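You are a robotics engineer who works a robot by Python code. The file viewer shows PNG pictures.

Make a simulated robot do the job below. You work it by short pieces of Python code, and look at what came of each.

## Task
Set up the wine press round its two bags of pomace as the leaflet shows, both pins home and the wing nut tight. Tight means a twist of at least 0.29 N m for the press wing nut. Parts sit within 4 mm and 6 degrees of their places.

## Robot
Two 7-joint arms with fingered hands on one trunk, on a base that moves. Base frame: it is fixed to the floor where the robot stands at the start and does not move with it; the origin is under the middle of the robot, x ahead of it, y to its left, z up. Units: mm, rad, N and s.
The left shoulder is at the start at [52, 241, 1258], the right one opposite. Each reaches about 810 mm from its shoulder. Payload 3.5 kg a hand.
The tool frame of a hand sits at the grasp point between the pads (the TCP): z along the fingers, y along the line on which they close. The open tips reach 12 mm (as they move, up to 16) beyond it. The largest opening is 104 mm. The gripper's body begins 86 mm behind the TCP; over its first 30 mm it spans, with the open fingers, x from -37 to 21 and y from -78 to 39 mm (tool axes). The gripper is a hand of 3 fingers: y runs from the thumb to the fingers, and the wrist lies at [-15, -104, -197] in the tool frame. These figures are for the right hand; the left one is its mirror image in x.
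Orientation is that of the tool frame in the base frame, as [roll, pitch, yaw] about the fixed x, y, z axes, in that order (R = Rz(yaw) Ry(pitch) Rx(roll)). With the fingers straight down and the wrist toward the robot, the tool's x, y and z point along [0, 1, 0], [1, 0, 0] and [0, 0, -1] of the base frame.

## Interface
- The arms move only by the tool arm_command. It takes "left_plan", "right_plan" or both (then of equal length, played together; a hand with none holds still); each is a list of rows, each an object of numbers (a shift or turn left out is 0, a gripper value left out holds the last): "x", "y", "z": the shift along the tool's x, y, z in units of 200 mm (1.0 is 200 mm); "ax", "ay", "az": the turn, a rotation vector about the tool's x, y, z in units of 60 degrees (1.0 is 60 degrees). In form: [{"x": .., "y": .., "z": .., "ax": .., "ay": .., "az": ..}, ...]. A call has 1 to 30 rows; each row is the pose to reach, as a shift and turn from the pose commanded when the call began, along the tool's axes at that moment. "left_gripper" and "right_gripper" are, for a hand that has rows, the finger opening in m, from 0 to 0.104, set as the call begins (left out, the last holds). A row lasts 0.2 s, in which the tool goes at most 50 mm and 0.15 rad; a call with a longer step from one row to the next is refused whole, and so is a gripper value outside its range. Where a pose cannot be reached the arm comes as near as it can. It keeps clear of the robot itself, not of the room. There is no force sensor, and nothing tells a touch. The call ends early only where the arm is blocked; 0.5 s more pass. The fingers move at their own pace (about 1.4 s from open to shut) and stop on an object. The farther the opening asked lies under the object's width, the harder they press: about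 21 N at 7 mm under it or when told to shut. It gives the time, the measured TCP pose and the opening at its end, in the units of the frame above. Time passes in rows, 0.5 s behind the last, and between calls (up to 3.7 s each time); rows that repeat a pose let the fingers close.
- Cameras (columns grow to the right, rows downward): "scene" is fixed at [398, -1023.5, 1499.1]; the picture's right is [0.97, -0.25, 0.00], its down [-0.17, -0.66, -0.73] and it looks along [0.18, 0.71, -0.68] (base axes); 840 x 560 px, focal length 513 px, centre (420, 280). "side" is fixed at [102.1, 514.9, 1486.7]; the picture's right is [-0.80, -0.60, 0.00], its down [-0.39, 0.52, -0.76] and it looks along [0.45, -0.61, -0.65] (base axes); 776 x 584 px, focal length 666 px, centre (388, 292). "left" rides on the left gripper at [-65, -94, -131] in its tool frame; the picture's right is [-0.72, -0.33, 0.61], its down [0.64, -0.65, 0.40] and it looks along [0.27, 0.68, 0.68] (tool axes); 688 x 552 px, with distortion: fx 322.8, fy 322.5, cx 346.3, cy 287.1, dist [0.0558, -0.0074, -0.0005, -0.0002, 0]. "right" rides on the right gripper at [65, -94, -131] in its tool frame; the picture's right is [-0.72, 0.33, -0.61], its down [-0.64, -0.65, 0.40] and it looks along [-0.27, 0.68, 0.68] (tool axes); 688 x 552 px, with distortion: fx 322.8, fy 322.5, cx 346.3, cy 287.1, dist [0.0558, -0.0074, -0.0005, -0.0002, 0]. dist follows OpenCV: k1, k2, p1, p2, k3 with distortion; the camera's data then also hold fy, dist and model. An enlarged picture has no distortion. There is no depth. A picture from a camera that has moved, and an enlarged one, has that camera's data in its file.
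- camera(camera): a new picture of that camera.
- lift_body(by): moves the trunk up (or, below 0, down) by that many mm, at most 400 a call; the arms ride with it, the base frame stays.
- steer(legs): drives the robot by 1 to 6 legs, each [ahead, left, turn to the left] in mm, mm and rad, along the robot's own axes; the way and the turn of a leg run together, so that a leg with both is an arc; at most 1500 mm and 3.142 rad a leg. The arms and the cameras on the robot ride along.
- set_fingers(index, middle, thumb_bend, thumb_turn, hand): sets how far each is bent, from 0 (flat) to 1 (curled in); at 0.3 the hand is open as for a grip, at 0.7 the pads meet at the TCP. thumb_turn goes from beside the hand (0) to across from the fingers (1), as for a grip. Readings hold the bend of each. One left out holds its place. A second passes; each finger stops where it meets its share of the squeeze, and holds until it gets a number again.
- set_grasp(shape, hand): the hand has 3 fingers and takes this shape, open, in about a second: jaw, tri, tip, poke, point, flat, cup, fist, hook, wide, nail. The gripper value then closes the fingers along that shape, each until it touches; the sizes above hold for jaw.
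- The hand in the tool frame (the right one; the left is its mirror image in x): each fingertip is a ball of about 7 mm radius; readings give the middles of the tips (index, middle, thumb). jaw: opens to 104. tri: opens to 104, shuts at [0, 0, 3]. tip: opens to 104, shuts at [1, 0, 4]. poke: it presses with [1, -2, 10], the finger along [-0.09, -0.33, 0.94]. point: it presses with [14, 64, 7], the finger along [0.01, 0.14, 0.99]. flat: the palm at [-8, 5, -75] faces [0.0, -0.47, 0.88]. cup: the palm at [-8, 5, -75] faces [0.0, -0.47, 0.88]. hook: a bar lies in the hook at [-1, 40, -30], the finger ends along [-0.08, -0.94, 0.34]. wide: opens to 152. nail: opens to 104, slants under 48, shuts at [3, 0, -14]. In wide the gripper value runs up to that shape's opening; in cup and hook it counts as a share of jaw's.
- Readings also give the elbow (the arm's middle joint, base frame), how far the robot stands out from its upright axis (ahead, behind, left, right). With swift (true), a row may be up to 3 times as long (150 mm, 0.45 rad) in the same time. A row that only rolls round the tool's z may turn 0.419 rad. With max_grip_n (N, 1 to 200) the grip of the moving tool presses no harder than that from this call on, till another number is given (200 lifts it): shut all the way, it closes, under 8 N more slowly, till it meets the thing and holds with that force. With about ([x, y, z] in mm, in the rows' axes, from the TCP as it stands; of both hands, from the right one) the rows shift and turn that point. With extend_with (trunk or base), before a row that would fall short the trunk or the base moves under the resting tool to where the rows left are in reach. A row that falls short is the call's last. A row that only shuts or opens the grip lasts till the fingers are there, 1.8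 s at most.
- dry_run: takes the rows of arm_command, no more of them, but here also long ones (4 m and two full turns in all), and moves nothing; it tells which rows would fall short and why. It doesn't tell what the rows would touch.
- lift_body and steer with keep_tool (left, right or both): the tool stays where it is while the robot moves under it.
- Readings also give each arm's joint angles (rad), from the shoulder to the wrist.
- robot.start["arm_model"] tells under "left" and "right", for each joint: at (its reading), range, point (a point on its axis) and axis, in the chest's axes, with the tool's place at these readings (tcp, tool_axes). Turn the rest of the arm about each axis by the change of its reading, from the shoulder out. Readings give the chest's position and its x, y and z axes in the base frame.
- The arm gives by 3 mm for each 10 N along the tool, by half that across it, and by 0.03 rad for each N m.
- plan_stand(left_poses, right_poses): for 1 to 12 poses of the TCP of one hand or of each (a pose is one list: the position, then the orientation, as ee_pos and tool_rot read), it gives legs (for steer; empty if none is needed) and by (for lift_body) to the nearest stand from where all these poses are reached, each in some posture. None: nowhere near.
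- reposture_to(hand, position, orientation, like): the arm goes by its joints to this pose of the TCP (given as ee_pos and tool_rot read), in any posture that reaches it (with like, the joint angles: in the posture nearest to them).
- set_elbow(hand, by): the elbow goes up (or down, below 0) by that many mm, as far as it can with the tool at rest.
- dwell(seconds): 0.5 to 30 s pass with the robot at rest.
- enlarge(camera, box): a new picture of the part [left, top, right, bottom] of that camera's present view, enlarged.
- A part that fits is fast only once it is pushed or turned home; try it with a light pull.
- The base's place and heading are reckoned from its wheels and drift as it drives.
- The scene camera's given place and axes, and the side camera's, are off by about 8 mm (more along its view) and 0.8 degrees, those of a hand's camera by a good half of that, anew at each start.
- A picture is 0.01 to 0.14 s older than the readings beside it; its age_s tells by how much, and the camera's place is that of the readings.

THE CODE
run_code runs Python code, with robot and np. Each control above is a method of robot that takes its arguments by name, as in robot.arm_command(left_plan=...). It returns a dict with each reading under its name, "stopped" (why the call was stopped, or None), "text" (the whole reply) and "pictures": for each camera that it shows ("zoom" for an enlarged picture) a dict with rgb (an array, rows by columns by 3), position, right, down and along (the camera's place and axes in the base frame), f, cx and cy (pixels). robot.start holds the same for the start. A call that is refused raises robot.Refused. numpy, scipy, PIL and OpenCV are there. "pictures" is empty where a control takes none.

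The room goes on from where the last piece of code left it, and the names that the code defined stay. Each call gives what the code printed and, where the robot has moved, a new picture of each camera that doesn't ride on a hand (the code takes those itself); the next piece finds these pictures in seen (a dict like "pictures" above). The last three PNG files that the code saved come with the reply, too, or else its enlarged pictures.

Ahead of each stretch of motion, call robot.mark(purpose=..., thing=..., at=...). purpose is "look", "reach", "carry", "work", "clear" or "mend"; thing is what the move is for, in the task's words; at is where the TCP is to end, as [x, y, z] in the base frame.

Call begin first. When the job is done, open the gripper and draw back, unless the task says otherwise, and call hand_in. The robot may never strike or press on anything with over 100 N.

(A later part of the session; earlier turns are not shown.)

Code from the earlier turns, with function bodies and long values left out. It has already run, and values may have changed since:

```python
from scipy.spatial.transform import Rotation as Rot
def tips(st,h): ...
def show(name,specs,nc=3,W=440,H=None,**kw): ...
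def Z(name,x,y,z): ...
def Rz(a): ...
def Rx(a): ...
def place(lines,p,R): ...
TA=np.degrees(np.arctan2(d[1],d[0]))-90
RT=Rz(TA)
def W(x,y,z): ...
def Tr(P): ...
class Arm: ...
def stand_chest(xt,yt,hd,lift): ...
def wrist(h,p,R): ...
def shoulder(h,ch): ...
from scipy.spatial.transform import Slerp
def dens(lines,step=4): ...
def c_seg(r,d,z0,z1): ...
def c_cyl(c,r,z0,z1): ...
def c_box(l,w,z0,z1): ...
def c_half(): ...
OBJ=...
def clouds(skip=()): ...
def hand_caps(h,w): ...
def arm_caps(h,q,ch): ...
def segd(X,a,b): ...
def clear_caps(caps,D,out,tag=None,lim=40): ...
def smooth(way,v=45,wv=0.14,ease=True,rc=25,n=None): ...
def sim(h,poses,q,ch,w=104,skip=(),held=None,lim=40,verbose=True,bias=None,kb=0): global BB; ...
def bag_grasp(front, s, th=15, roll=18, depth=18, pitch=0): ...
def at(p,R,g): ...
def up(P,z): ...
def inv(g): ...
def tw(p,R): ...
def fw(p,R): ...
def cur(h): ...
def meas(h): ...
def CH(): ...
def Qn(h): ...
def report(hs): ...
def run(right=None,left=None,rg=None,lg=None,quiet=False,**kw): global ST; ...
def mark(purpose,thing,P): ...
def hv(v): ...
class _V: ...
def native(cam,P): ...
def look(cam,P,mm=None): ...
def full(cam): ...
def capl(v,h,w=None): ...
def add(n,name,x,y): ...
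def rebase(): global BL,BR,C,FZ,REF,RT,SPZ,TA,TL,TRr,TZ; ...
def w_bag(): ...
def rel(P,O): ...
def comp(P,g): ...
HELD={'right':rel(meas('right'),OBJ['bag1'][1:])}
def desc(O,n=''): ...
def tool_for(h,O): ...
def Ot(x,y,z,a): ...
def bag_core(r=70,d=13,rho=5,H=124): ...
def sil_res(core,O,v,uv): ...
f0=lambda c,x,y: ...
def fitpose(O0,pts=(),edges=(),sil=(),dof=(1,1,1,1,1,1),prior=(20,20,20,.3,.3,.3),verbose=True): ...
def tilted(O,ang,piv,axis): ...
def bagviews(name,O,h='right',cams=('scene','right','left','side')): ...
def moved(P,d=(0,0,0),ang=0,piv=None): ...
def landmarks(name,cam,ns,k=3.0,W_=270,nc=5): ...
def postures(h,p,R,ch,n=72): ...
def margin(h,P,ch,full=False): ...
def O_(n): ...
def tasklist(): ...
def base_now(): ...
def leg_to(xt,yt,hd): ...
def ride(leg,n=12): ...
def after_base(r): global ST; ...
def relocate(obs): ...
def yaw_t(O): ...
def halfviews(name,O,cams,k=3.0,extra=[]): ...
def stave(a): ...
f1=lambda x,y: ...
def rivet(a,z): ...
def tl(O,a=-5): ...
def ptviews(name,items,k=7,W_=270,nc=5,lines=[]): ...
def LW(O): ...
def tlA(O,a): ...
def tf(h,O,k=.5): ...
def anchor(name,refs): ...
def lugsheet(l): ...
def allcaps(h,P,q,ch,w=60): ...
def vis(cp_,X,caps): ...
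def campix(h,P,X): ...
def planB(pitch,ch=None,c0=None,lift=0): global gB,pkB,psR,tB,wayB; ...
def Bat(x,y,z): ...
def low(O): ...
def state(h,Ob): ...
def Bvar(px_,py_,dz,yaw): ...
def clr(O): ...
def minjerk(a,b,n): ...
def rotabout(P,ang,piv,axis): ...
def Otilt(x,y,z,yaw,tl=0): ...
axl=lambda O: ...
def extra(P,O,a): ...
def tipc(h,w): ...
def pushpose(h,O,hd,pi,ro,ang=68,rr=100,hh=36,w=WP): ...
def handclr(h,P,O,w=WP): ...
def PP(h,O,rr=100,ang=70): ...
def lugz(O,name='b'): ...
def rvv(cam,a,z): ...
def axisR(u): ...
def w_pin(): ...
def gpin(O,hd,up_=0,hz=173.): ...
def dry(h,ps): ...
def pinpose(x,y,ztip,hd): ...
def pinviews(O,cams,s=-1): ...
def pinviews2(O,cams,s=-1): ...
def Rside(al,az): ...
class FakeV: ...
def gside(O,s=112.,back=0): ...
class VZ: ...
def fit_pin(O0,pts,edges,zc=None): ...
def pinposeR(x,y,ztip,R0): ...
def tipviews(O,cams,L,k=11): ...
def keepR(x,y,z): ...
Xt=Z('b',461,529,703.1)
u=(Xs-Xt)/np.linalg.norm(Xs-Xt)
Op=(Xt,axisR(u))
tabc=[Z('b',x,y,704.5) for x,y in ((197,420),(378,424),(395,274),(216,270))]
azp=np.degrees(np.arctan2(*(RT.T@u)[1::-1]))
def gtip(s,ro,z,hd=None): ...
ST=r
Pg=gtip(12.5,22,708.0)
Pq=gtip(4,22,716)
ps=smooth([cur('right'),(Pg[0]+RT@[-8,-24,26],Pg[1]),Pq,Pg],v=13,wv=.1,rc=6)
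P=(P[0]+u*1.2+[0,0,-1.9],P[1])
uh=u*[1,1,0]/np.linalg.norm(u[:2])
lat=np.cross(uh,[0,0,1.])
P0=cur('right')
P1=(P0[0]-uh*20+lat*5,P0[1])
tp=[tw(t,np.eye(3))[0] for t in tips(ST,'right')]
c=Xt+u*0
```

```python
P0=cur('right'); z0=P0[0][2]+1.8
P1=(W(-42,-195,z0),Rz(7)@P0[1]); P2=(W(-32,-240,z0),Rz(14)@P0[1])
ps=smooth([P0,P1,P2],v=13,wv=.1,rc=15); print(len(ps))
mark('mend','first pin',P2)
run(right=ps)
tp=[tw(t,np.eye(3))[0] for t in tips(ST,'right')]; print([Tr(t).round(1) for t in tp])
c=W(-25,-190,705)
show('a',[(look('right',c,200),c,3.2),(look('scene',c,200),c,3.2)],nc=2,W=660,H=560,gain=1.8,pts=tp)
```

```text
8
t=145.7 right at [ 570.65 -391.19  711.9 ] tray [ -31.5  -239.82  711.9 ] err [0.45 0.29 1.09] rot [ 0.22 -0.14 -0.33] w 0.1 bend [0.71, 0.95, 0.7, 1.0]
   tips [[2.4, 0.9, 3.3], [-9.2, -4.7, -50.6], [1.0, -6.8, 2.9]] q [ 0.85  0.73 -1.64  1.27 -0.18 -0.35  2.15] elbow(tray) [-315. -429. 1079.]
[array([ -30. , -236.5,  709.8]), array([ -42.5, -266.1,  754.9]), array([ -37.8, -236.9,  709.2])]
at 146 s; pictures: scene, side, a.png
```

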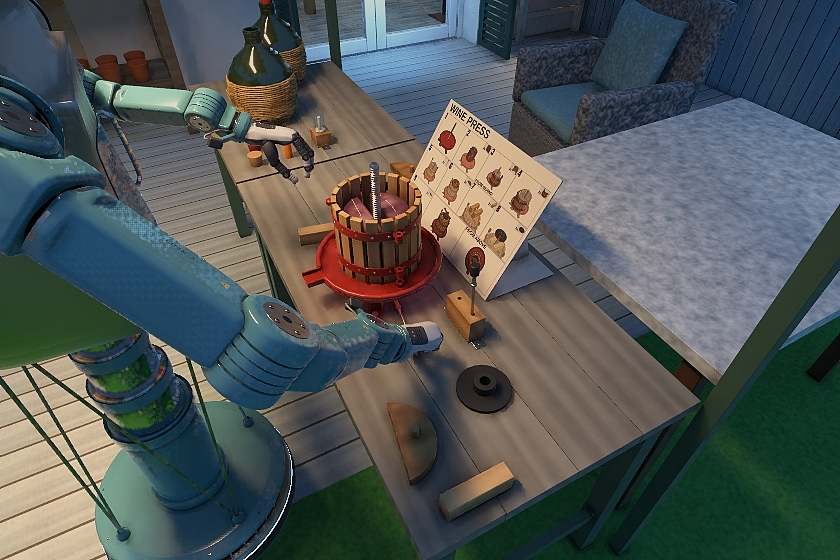

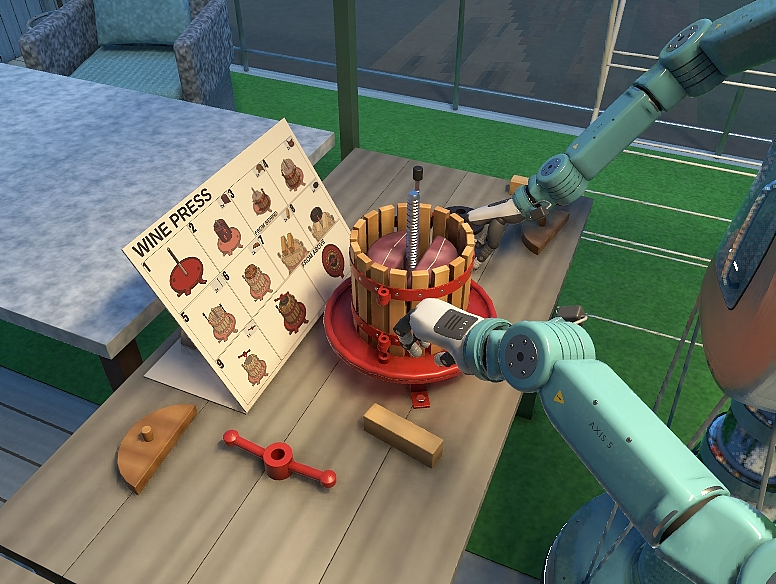

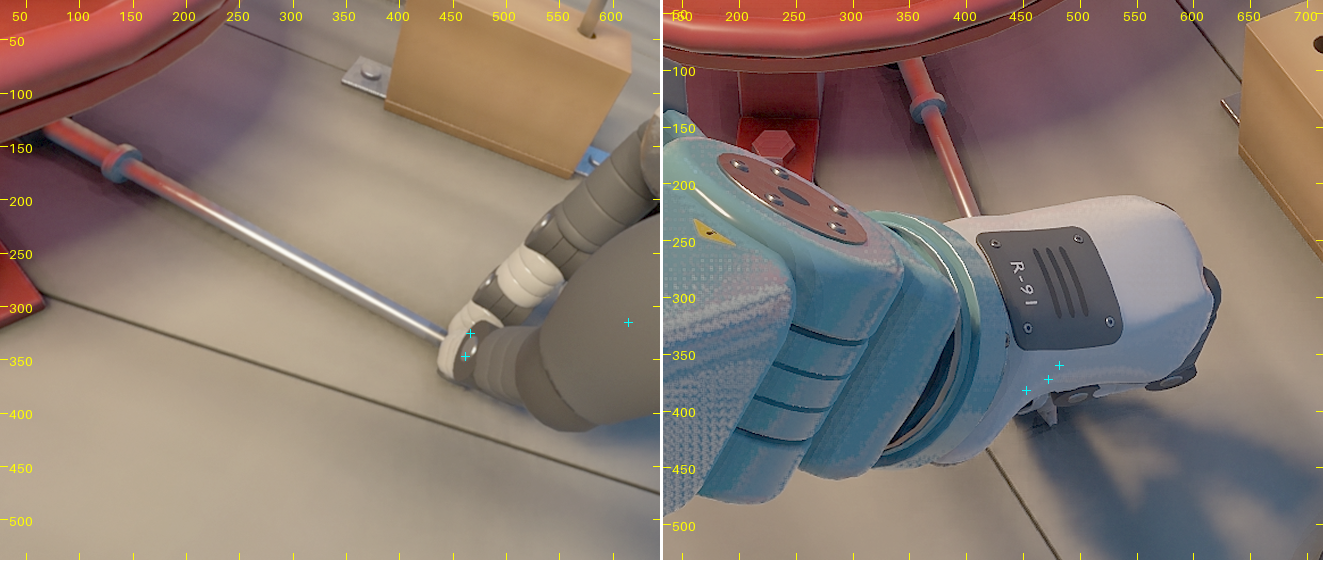

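```python
P0=cur('right'); P2=(W(-38,-326,P0[0][2]),P0[1])
ps=minjerk(P0,P2,5)
sim('right',ps,Qn('right'),CH(),2,skip=('pin1','table'))
for al in (-90,):
    for az in range(0,121,15):
        R=Rside(al,az); Pt=(W(0,-104,1020),R); m,qq=margin('right',Pt,CH(),True)
        print('  ',az,[round(float(margin('right',(X,R),CH())),2) for X in (W(0,-104,1050),W(0,-104,960),W(0,-104,915),W(0,104,1050),W(0,104,950))],qq)
        if qq is not None:
            caps=allcaps('right',Pt,qq,CH(),6); X=W(0,-104,897); cp_,uv,dz=campix('right',Pt,X); print('       vis scene %.0f hand %.0f'%(vis(np.array([398,-1023.5,1499.1]),X,caps),vis(cp_,X,caps)),uv.round(),Tr(cp_).round())
mark('mend','first pin',P2)
run(right=ps)
c=W(-25,-245,705)
show('a',[(look('right',c,220),c,3.0),(look('scene',c,220),c,3.0)],nc=2,W=660,H=560,gain=1.8)
```

```text
right rows 5 ikerr 0.0 q_end [ 0.77  0.85 -1.51  1.16 -0.3  -0.12  2.19] margin [1.92 1.14 0.93 1.13 2.56 1.69 0.82] elbow_end(tray) [-344. -459. 1086.] maxdq 0.07
    [(-4.0, 'tip-table', 4), (5.3, 'mid-disc', 4), (6.3, 'mid-table', 0), (6.7, 'tip-disc', 4), (15.0, 'idx-table', 0), (17.7, 'thb-table', 4), (19.2, 'idx-disc', 4), (38.1, 'thb-plateR', 4)]
   0 [0.17, 0.07, 0.19, -9.0, -9.0] [ 0.35 -0.12 -0.76  1.52 -1.45 -1.45  2.93]
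       vis scene 48 hand 9 [136. 181.] [-131.  -11. 1086.]
   15 [0.26, 0.19, 0.27, 0.03, -9.0] [ 0.22 -0.   -0.68  1.73 -1.36 -1.12  2.85]
       vis scene 43 hand 9 [136. 181.] [-150.  -48. 1086.]
   30 [0.4, 0.34, 0.42, 0.2, 0.16] [ 0.09  0.03 -0.49  1.87 -1.19 -0.69  2.69]
       vis scene 32 hand 9 [136. 181.] [-160.  -89. 1086.]
   45 [0.52, 0.49, 0.53, 0.34, 0.33] [ 0.07  0.14 -0.38  1.91 -0.72 -0.4   2.38]
       vis scene 21 hand 9 [136. 181.] [-158. -131. 1086.]
   60 [0.56, 0.66, 0.76, 0.4, 0.45] [ 0.19  0.41 -0.46  1.87 -0.31 -0.25  2.29]
       vis scene 16 hand 9 [136. 181.] [-146. -171. 1086.]
   75 [0.7, 0.98, 0.99, 0.55, 0.6] [ 0.44  0.69 -0.74  1.73 -1.77 -0.04 -2.2 ]
       vis scene 4 hand 9 [136. 181.] [-123. -207. 1086.]
   90 [0.91, 0.75, 0.68, 0.69, 0.63] [ 0.4   0.44 -0.35  1.52  1.95 -0.62  0.17]
       vis scene -22 hand 9 [136. 181.] [ -93. -235. 1086.]
   105 [0.81, 0.6, 0.29, 0.59, 0.4] [ 0.58  0.39 -0.33  1.21  2.04 -1.02  0.04]
       vis scene 12 hand 9 [136. 181.] [ -56. -254. 1086.]
   120 [0.54, -9.0, -9.0, 0.42, -9.0] [ 0.93  0.41 -0.78  0.75  2.45 -1.29 -0.22]
       vis scene 0 hand 9 [136. 181.] [ -15. -264. 1086.]
t=147.0 right at [ 583.73 -476.93  713.7 ] tray [ -37.87 -326.31  713.7 ] err [ 0.2  -0.27  2.89] rot [ 0.38  0.03 -0.32] w 0.1 bend [0.71, 0.95, 0.7, 1.0]
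   tips [[2.4, 0.9, 3.3], [-9.2, -4.7, -50.6], [1.0, -6.8, 2.9]] q [ 0.76  0.85 -1.49  1.17 -0.27 -0.13  2.14] elbow(tray) [-346. -459. 1085.]
at 147 s; pictures: scene, side, a.png
```

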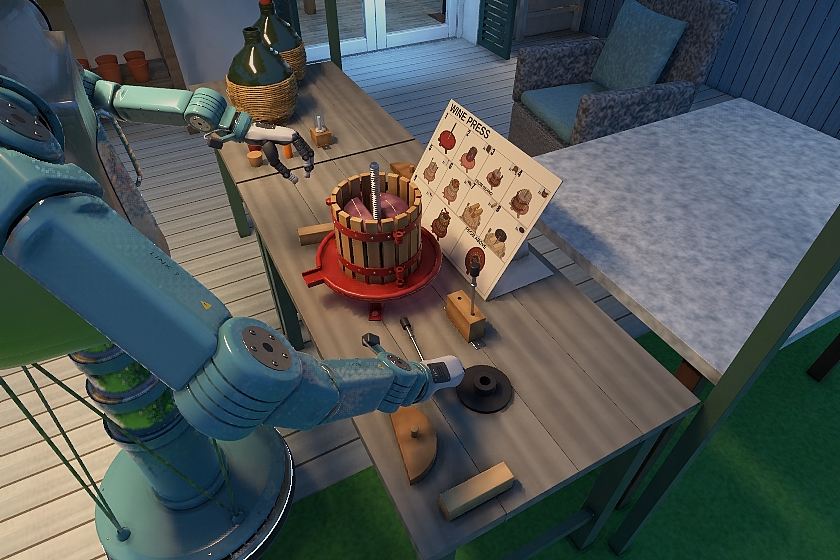

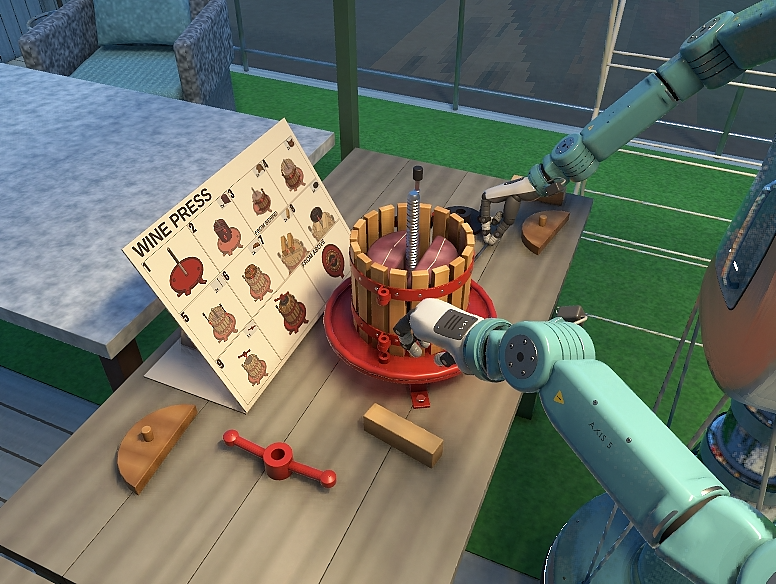

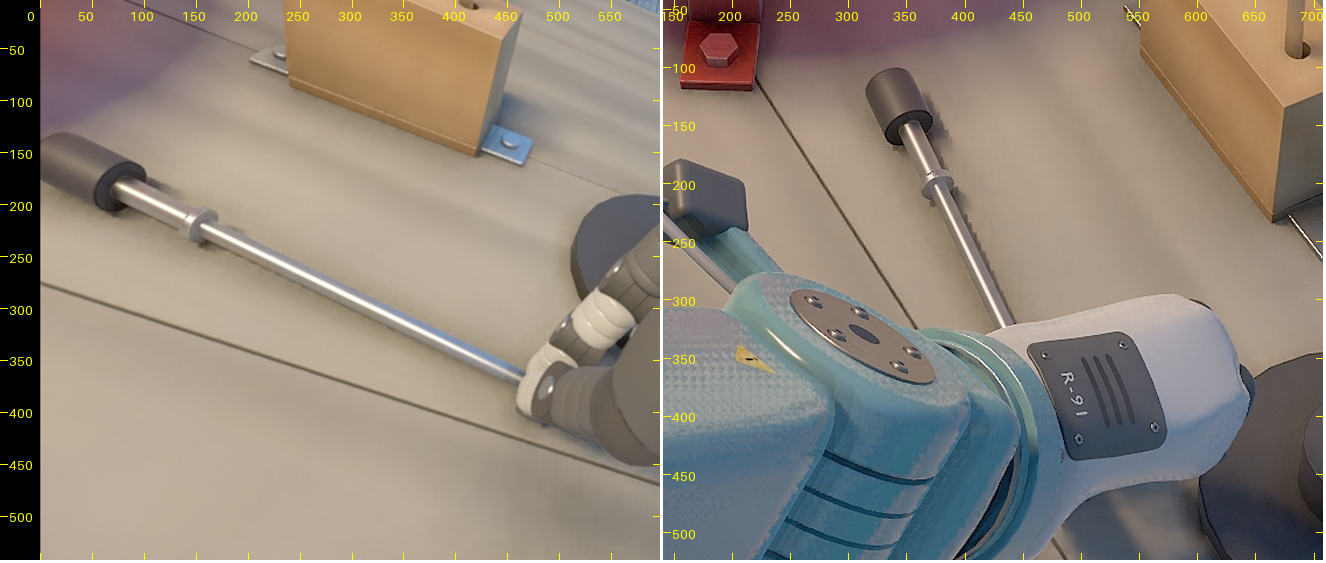

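```python
Xc=Z('a',936,183,708.1); Xh=Z('a',899,107,709.5); Xs=Z('a',1007,322,705); print(Tr(Xc),Tr(Xh),Tr(Xs))
u=(Xh-Xs); u/=np.linalg.norm(u); Op=(Xc-134.5*u,axisR(u)); OBJ['pin1']=(OBJ['pin1'][0],*Op); print(Tr(Op[0]),RT.T@u)
def gside2(O,s,back=0,pitch=3):
    xt=O[1][:,2]; yt=np.cross(xt,[0,0,1.]); yt/=np.linalg.norm(yt); zt=np.cross(xt,yt); R=np.c_[xt,yt,zt]@Rx(-pitch)
    return (O[0]+O[1]@[0,0,s]-R@[0,0,3.8]+[0,0,back],R)
Gs=gside2(Op,142.5); print(RT.T@Gs[1])
P0=cur('right'); Pp=gside2(Op,132,back=52); Pp=(Pp[0]+RT@[-10,0,0],Pp[1])
ps=smooth([P0,up(P0,22),Pp],v=26,wv=.1,rc=12); sim('right',ps,Qn('right'),CH(),2); sim('right',[Pp],None,CH(),104); sim('right',[Gs],None,CH(),26)
```

```text
[ -23.49 -201.24  708.1 ] [ -19.46 -165.41  709.5 ] [ -29.18 -262.88  705.  ]
[ -36.82 -334.94  701.93] [0.1  0.99 0.05]
[[ 0.1   0.99  0.06]
 [ 0.99 -0.1   0.04]
 [ 0.05  0.05 -1.  ]]
right rows 8 ikerr 0.1 q_end [ 1.19  0.63 -1.96  1.56  0.22 -0.89  1.86] margin [1.78 1.03 0.61 0.96 2.63 1.12 0.86] elbow_end(tray) [-258. -406. 1129.] maxdq 0.14
    [(4.6, 'tip-pin1', 0), (8.3, 'tip-table', 0), (14.7, 'mid-disc', 0), (15.8, 'tip-disc', 0), (18.7, 'mid-table', 0), (21.4, 'mid-pin1', 0), (26.5, 'idx-pin1', 0), (27.4, 'idx-table', 0), (27.9, 'idx-disc', 0)]
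right rows 1
    [(37.5, 'mid-holder', 0), (37.6, 'tip-holder', 0)]
right rows 1
    [(-1.7, 'tip-table', 0), (9.1, 'tip-pin1', 0), (12.3, 'mid-table', 0), (14.1, 'idx-table', 0), (16.0, 'idx-pin1', 0), (19.2, 'thb-table', 0), (22.1, 'thb-pin1', 0), (23.0, 'mid-pin1', 0), (38.3, 'idx-tray', 0)]
at 147 s; pictures: none, as the robot has not moved
```

```python
mark('mend','first pin',Gs)
run(right=ps)
r=robot.set_grasp(shape='jaw',hand='right'); ST=r; report(['right'])
c=Op[0]+u*110
show('a',[(look('right',c,170),c,3.8),(look('scene',c,200),c,3.4)],nc=2,W=660,H=620,gain=1.8,lines=place(w_pin(),*Op))
```

```text
t=149.1 right at [ 558.64 -357.86  763.3 ] tray [ -35.77 -204.65  763.3 ] err [-1.6  -1.15 -0.48] rot [-0.06  0.04 -0.05] w 0.1 bend [0.7, 0.96, 0.7, 1.0]
   tips [[1.9, 3.0, 3.8], [-8.9, -4.1, -51.8], [-3.6, -4.9, 2.8]] q [ 1.22  0.62 -2.01  1.56  0.22 -0.89  1.9 ] elbow(tray) [-251. -407. 1133.]
t=150.0 right at [ 558.74 -357.86  763.2 ] tray [ -35.67 -204.67  763.2 ] err [-1.5  -1.15 -0.58] rot [-0.09 -0.14 -0.  ] w 95.0 bend [0.32, 0.36, 0.33, 0.98]
   tips [[5.8, 56.2, 4.5], [-11.9, 51.0, 4.4], [0.1, -51.8, 4.2]] q [ 1.22  0.62 -2.    1.56  0.22 -0.89  1.9 ] elbow(tray) [-251. -407. 1133.]
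at 150 s; pictures: scene, side, a.png
```

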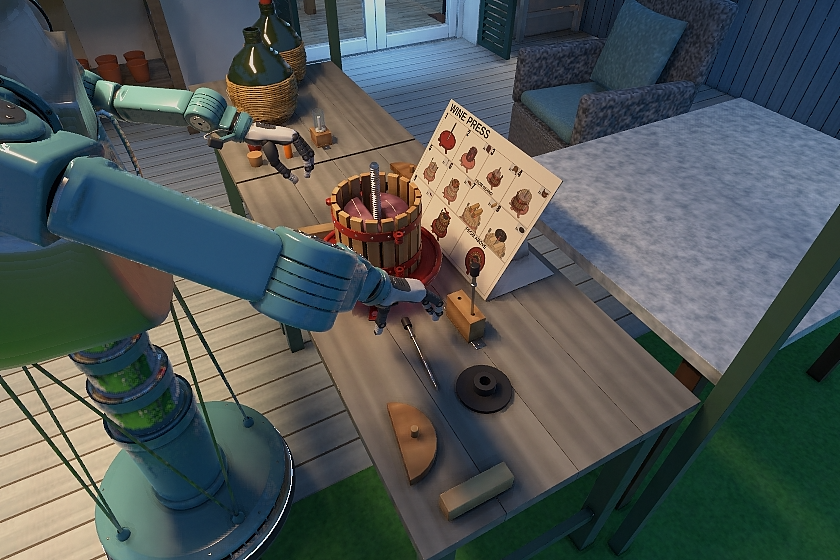

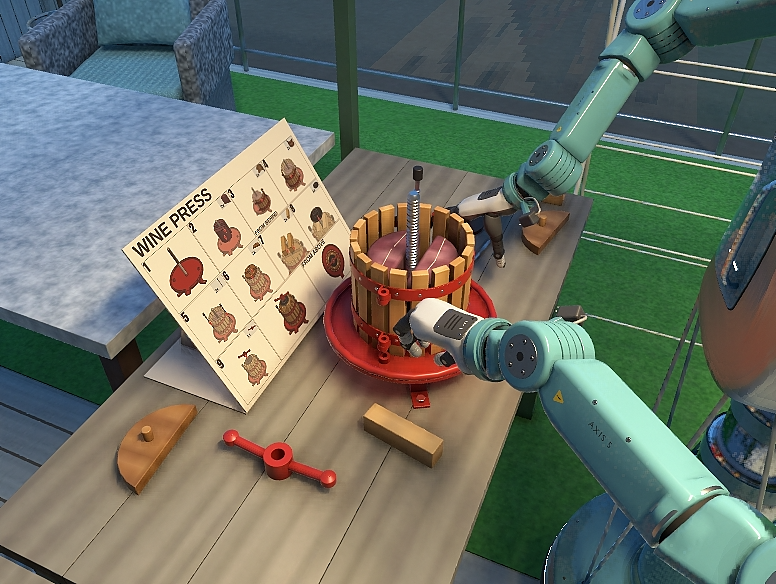

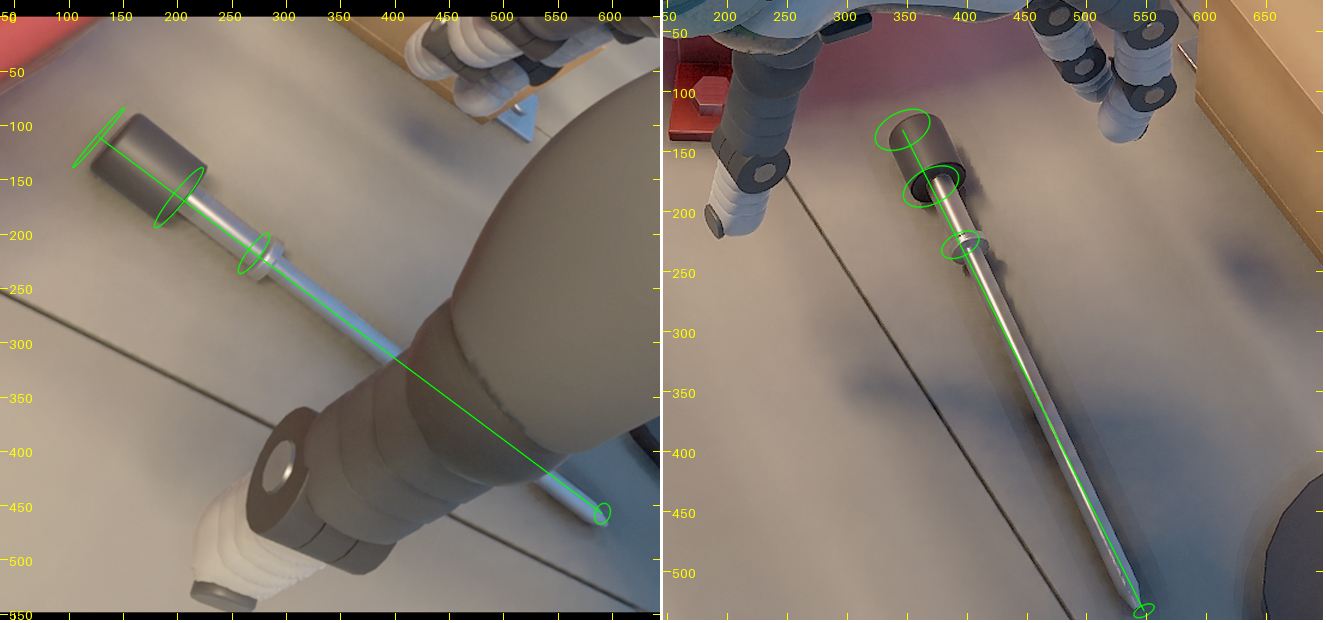

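```python
Xc=Z('a',971,248,708.2); Xh=Z('a',927,155,709.6); Xt=Z('a',1141,607,703.1); print(Tr(Xc),Tr(Xh),Tr(Xt),np.linalg.norm(Xc-Xt),np.linalg.norm(Xh-Xt))
print(Tr(Z('a',263,260,708.2)),Tr(Z('a',150,170,709.6)),Tr(Z('a',606,526,703.1)))
u=(Xh-Xt); u/=np.linalg.norm(u); Op=(Xc-134.5*u,axisR(u)); OBJ['pin1']=(OBJ['pin1'][0],*Op)
Gs=gside2(Op,142.5,back=0.9); G1=gside2(Op,142.5,back=22)
ps=smooth([cur('right'),G1,Gs],v=11,rc=6); print(len(ps))
run(right=ps,rg=20)
tp=[tw(t,np.eye(3))[0] for t in tips(ST,'right')]; print([ (Op[1].T@(t-Op[0])).round(1) for t in tp],[t[2] for t in tp])
c=Op[0]+u*140
show('a',[(look('right',c,70),c,8),(look('scene',c,70),c,8)],nc=2,W=620,H=520,gain=1.8,lines=place(w_pin(),*Op),pts=tp)
```

```text
[ -21.05 -202.59  708.2 ] [ -16.29 -164.39  709.6 ] [ -37.33 -334.38  703.1 ] 132.8888669258634 171.4123736976963
[ -23.81 -202.85  708.2 ] [ -18.81 -166.62  709.6 ] [ -40.25 -335.64  703.1 ]
7
t=152.1 right at [ 570.47 -345.69  713.4 ] tray [ -21.52 -195.42  713.4 ] err [-1.07 -0.91  0.2 ] rot [-0.14  0.26 -0.06] w 19.7 bend [0.62, 0.62, 0.62, 1.0]
   tips [[5.8, 17.4, 3.8], [-12.6, 18.4, 4.4], [-0.2, -18.1, 3.2]] q [ 1.11  0.48 -1.99  1.28  0.2  -0.79  1.93] elbow(tray) [-250. -365. 1102.]
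[array([ 16.3,  -0.3, 147.5]), array([ 17.3,   0.3, 129.1]), array([-19.1,  -2.8, 141.6])] [np.float64(710.6427802822394), np.float64(709.4291349229798), np.float64(709.3379520608709)]
at 152 s; pictures: scene, side, a.png
```

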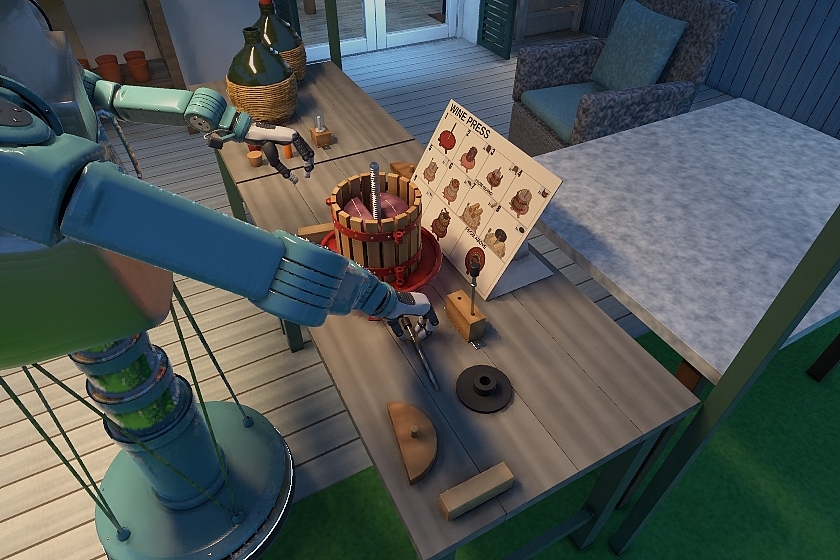

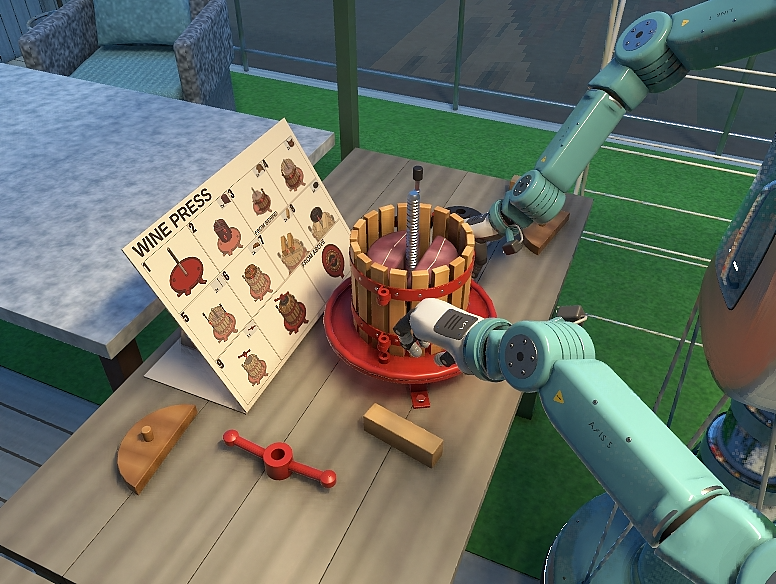

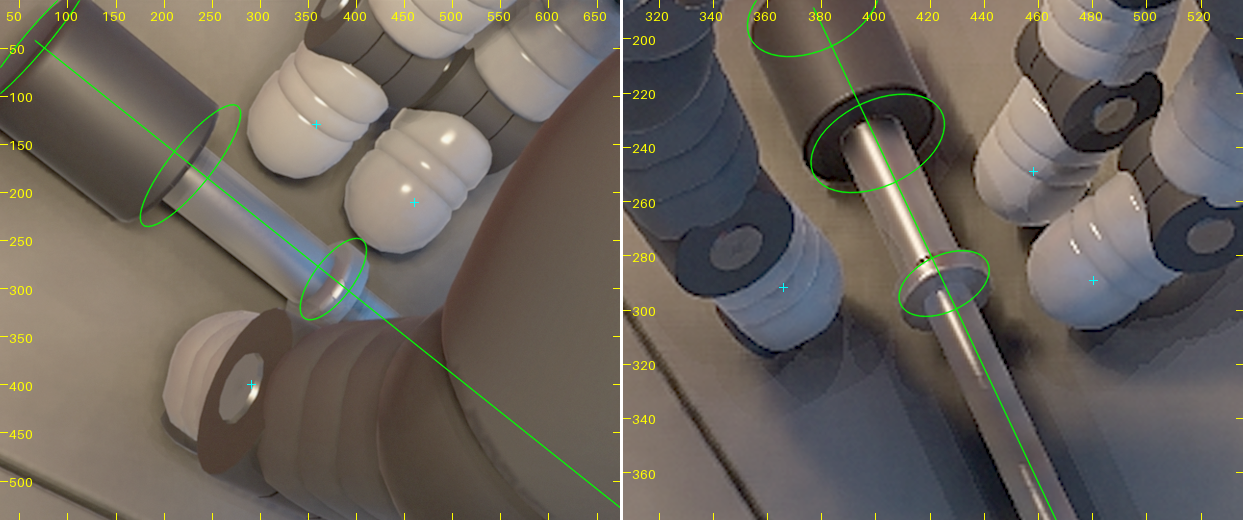

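```python
P=up(cur('right'),-1.0)
run(right=[P]*3,rg=2.5)
tp=[tw(t,np.eye(3))[0] for t in tips(ST,'right')]; print([ (Op[1].T@(t-Op[0])).round(1) for t in tp],[t[2] for t in tp])
c2=Op[0]+u*90
show('a',[(look('right',c,70),c,8),(look('scene',c,70),c,8),(look('right',c2,200),c2,2.8),(look('scene',c2,200),c2,3.2)],nc=2,W=620,H=520,gain=1.8,lines=place(w_pin(),*Op),pts=tp)
```

```text
t=153.3 right at [ 571.67 -346.1   711.7 ] tray [ -20.45 -196.08  711.7 ] err [ 0.13 -1.31 -0.5 ] rot [-0.11  0.03  0.05] w 5.7 bend [0.7, 0.68, 0.67, 1.0]
   tips [[4.7, 7.8, 4.7], [-11.7, 9.4, 4.3], [0.4, -10.2, 2.7]] q [ 1.11  0.48 -1.99  1.28  0.19 -0.79  1.93] elbow(tray) [-247. -367. 1101.]
[array([  7.7,   1.8, 145.9]), array([  9.3,   1.5, 129.5]), array([-10.2,  -1.1, 141.5])] [np.float64(707.5804420887051), np.float64(707.471836705061), np.float64(708.4940657896997)]
at 153 s; pictures: scene, side, a.png
```

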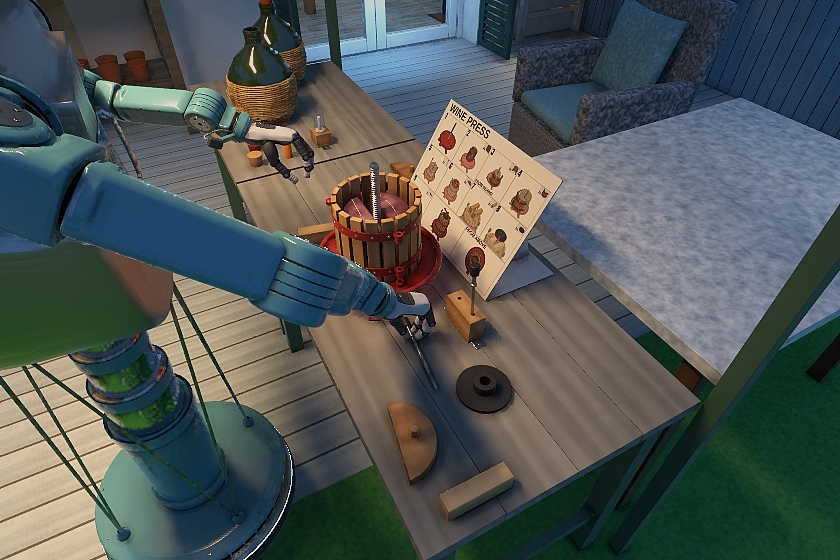

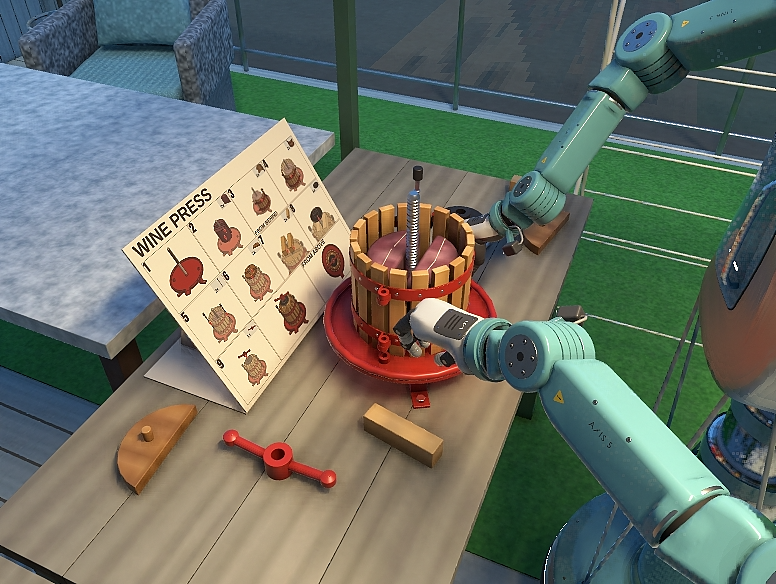

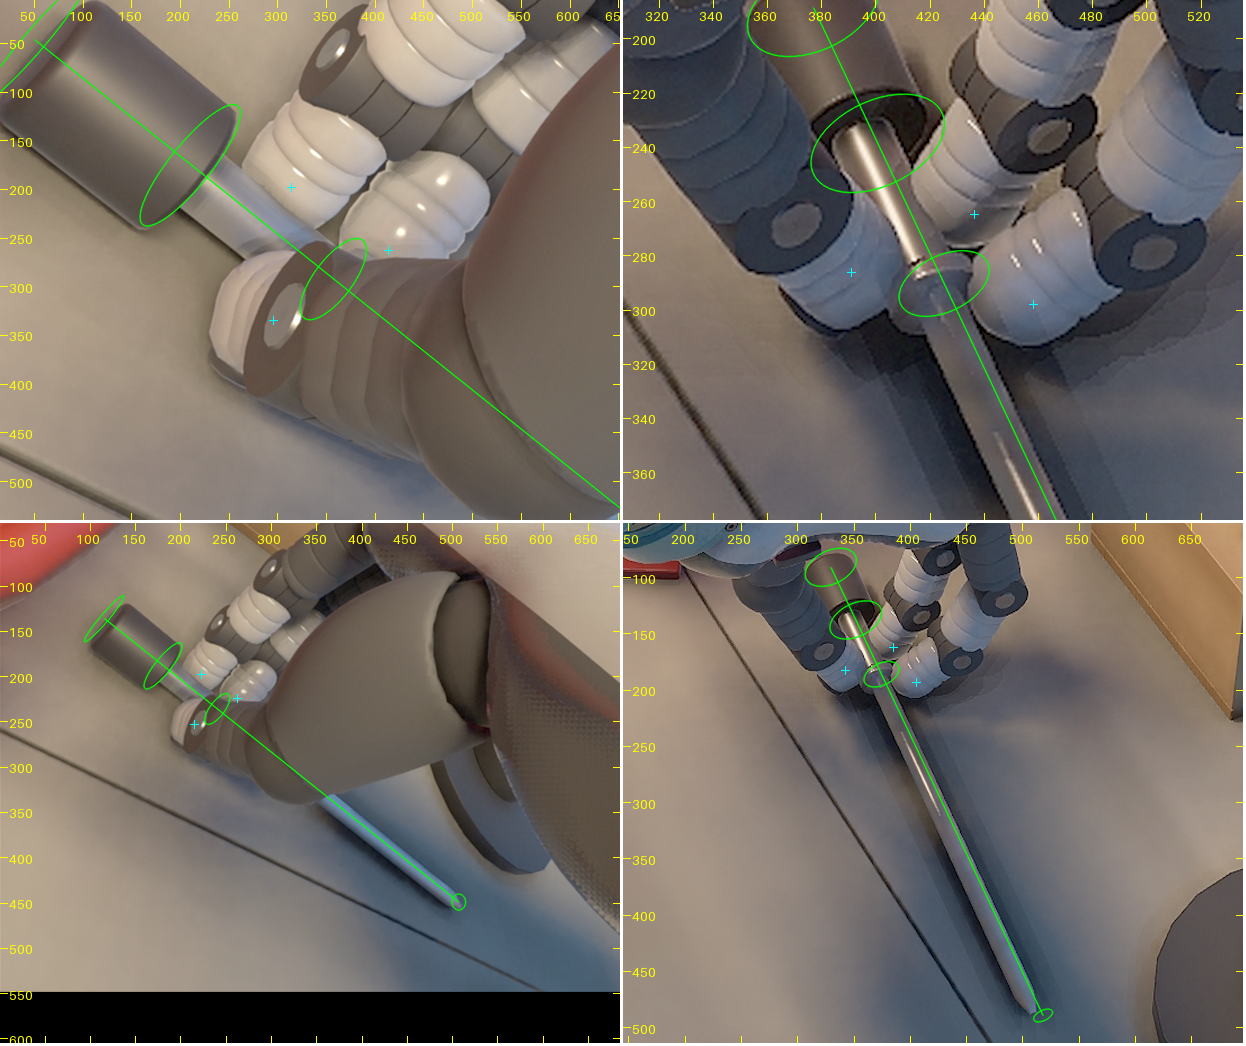

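```python
lat=np.cross(u,[0,0,1.]); Op=(Op[0]-1.5*lat,Op[1]); OBJ['pin1']=(OBJ['pin1'][0],*Op); HELD['right']=rel(cur('right'),Op)
P0=cur('right'); RS=Rside(-90,42); Pf=pinposeR(0,-106,926,RS); sl2=Slerp([0,1],Rot.from_matrix([P0[1],Pf[1]]))
way=[P0,up(P0,25),(W(-25,-205,860),sl2(.2).as_matrix()),(W(-18,-175,1045),sl2(.85).as_matrix()),Pf]
p2=[up(P0,4)]+smooth(way,v=38,wv=.14,rc=25)
qq,_=sim('right',p2,Qn('right'),CH(),6,held=('pin1',*HELD['right']))
for zt in (800,792,788): sim('right',[pinposeR(0,-104.3,zt,RS)],qq,CH(),6,skip=('pin1',))
dry('right',p2)
caps=allcaps('right',pinposeR(0,-104.3,898,RS),qq,CH(),6); print(vis(np.array([398,-1023.5,1499.1]),W(0,-104,897),caps))
```

```text
right rows 16 ikerr 0.0 q_end [ 0.6   0.64 -1.08  2.06 -0.75 -1.08  3.  ] margin [1.72 0.88 0.58 0.35 2.11 0.92 0.  ] elbow_end(tray) [-346. -412. 1040.] maxdq 0.20
    [(4.4, 'tip-table', 0), (13.1, 'pin1-halfB', 15), (13.7, 'pin1-halfA', 15), (16.3, 'mid-table', 0), (16.5, 'pin1-tray', 2), (18.0, 'idx-table', 0), (23.8, 'thb-table', 0), (31.4, 'pin1-disc', 0), (39.7, 'idx-tray', 0)]
right rows 1 ikerr 3.0 q_end [-0.02 -0.12 -0.16  1.66 -1.57 -0.08  3.  ] margin [1.13 0.28 2.4  0.85 1.29 1.93 0.  ] elbow_end(tray) [-492. -213.  957.] maxdq 0.00
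    [(0.9, 'elbow-body', 0), (15.5, 'tip-halfB', 0), (16.5, 'tip-halfA', 0), (19.2, 'thb-halfB', 0), (31.8, 'mid-halfB', 0), (32.5, 'mid-halfA', 0), (34.0, 'thb-halfA', 0), (37.8, 'fore-body', 0)]
right rows 1 ikerr 17.8 q_end [-0.01 -0.05 -0.23  1.65 -1.5  -0.16  3.  ] margin [1.14 0.35 2.33 0.87 1.36 1.85 0.  ] elbow_end(tray) [-491. -234.  954.] maxdq 0.00
    [(7.9, 'tip-halfB', 0), (11.5, 'tip-halfA', 0), (13.1, 'thb-halfB', 0), (21.4, 'elbow-body', 0), (25.1, 'mid-halfB', 0), (30.2, 'thb-halfA', 0), (31.1, 'mid-halfA', 0), (36.6, 'idx-halfA', 0), (37.5, 'idx-halfB', 0)]
right rows 1 ikerr 68.2 q_end [-0.02 -0.12 -0.16  1.62 -1.74 -0.08  3.  ] margin [1.13 0.28 2.4  0.9  1.13 1.93 0.  ] elbow_end(tray) [-492. -215.  956.] maxdq 0.00
    [(2.2, 'elbow-body', 0), (4.3, 'tip-halfB', 0), (8.6, 'tip-halfA', 0), (10.5, 'thb-halfB', 0), (22.0, 'mid-halfB', 0), (28.8, 'thb-halfA', 0), (30.5, 'mid-halfA', 0), (34.6, 'idx-halfA', 0), (35.7, 'idx-halfB', 0)]
every row is in reach
right fingertips at the last pose, as now bent (base frame): [[579.0, -255.0, 1074.0], [581.0, -256.0, 1057.0], [564.0, -246.0, 1068.0]]
35.8224559548934
at 153 s; pictures: scene, side
```

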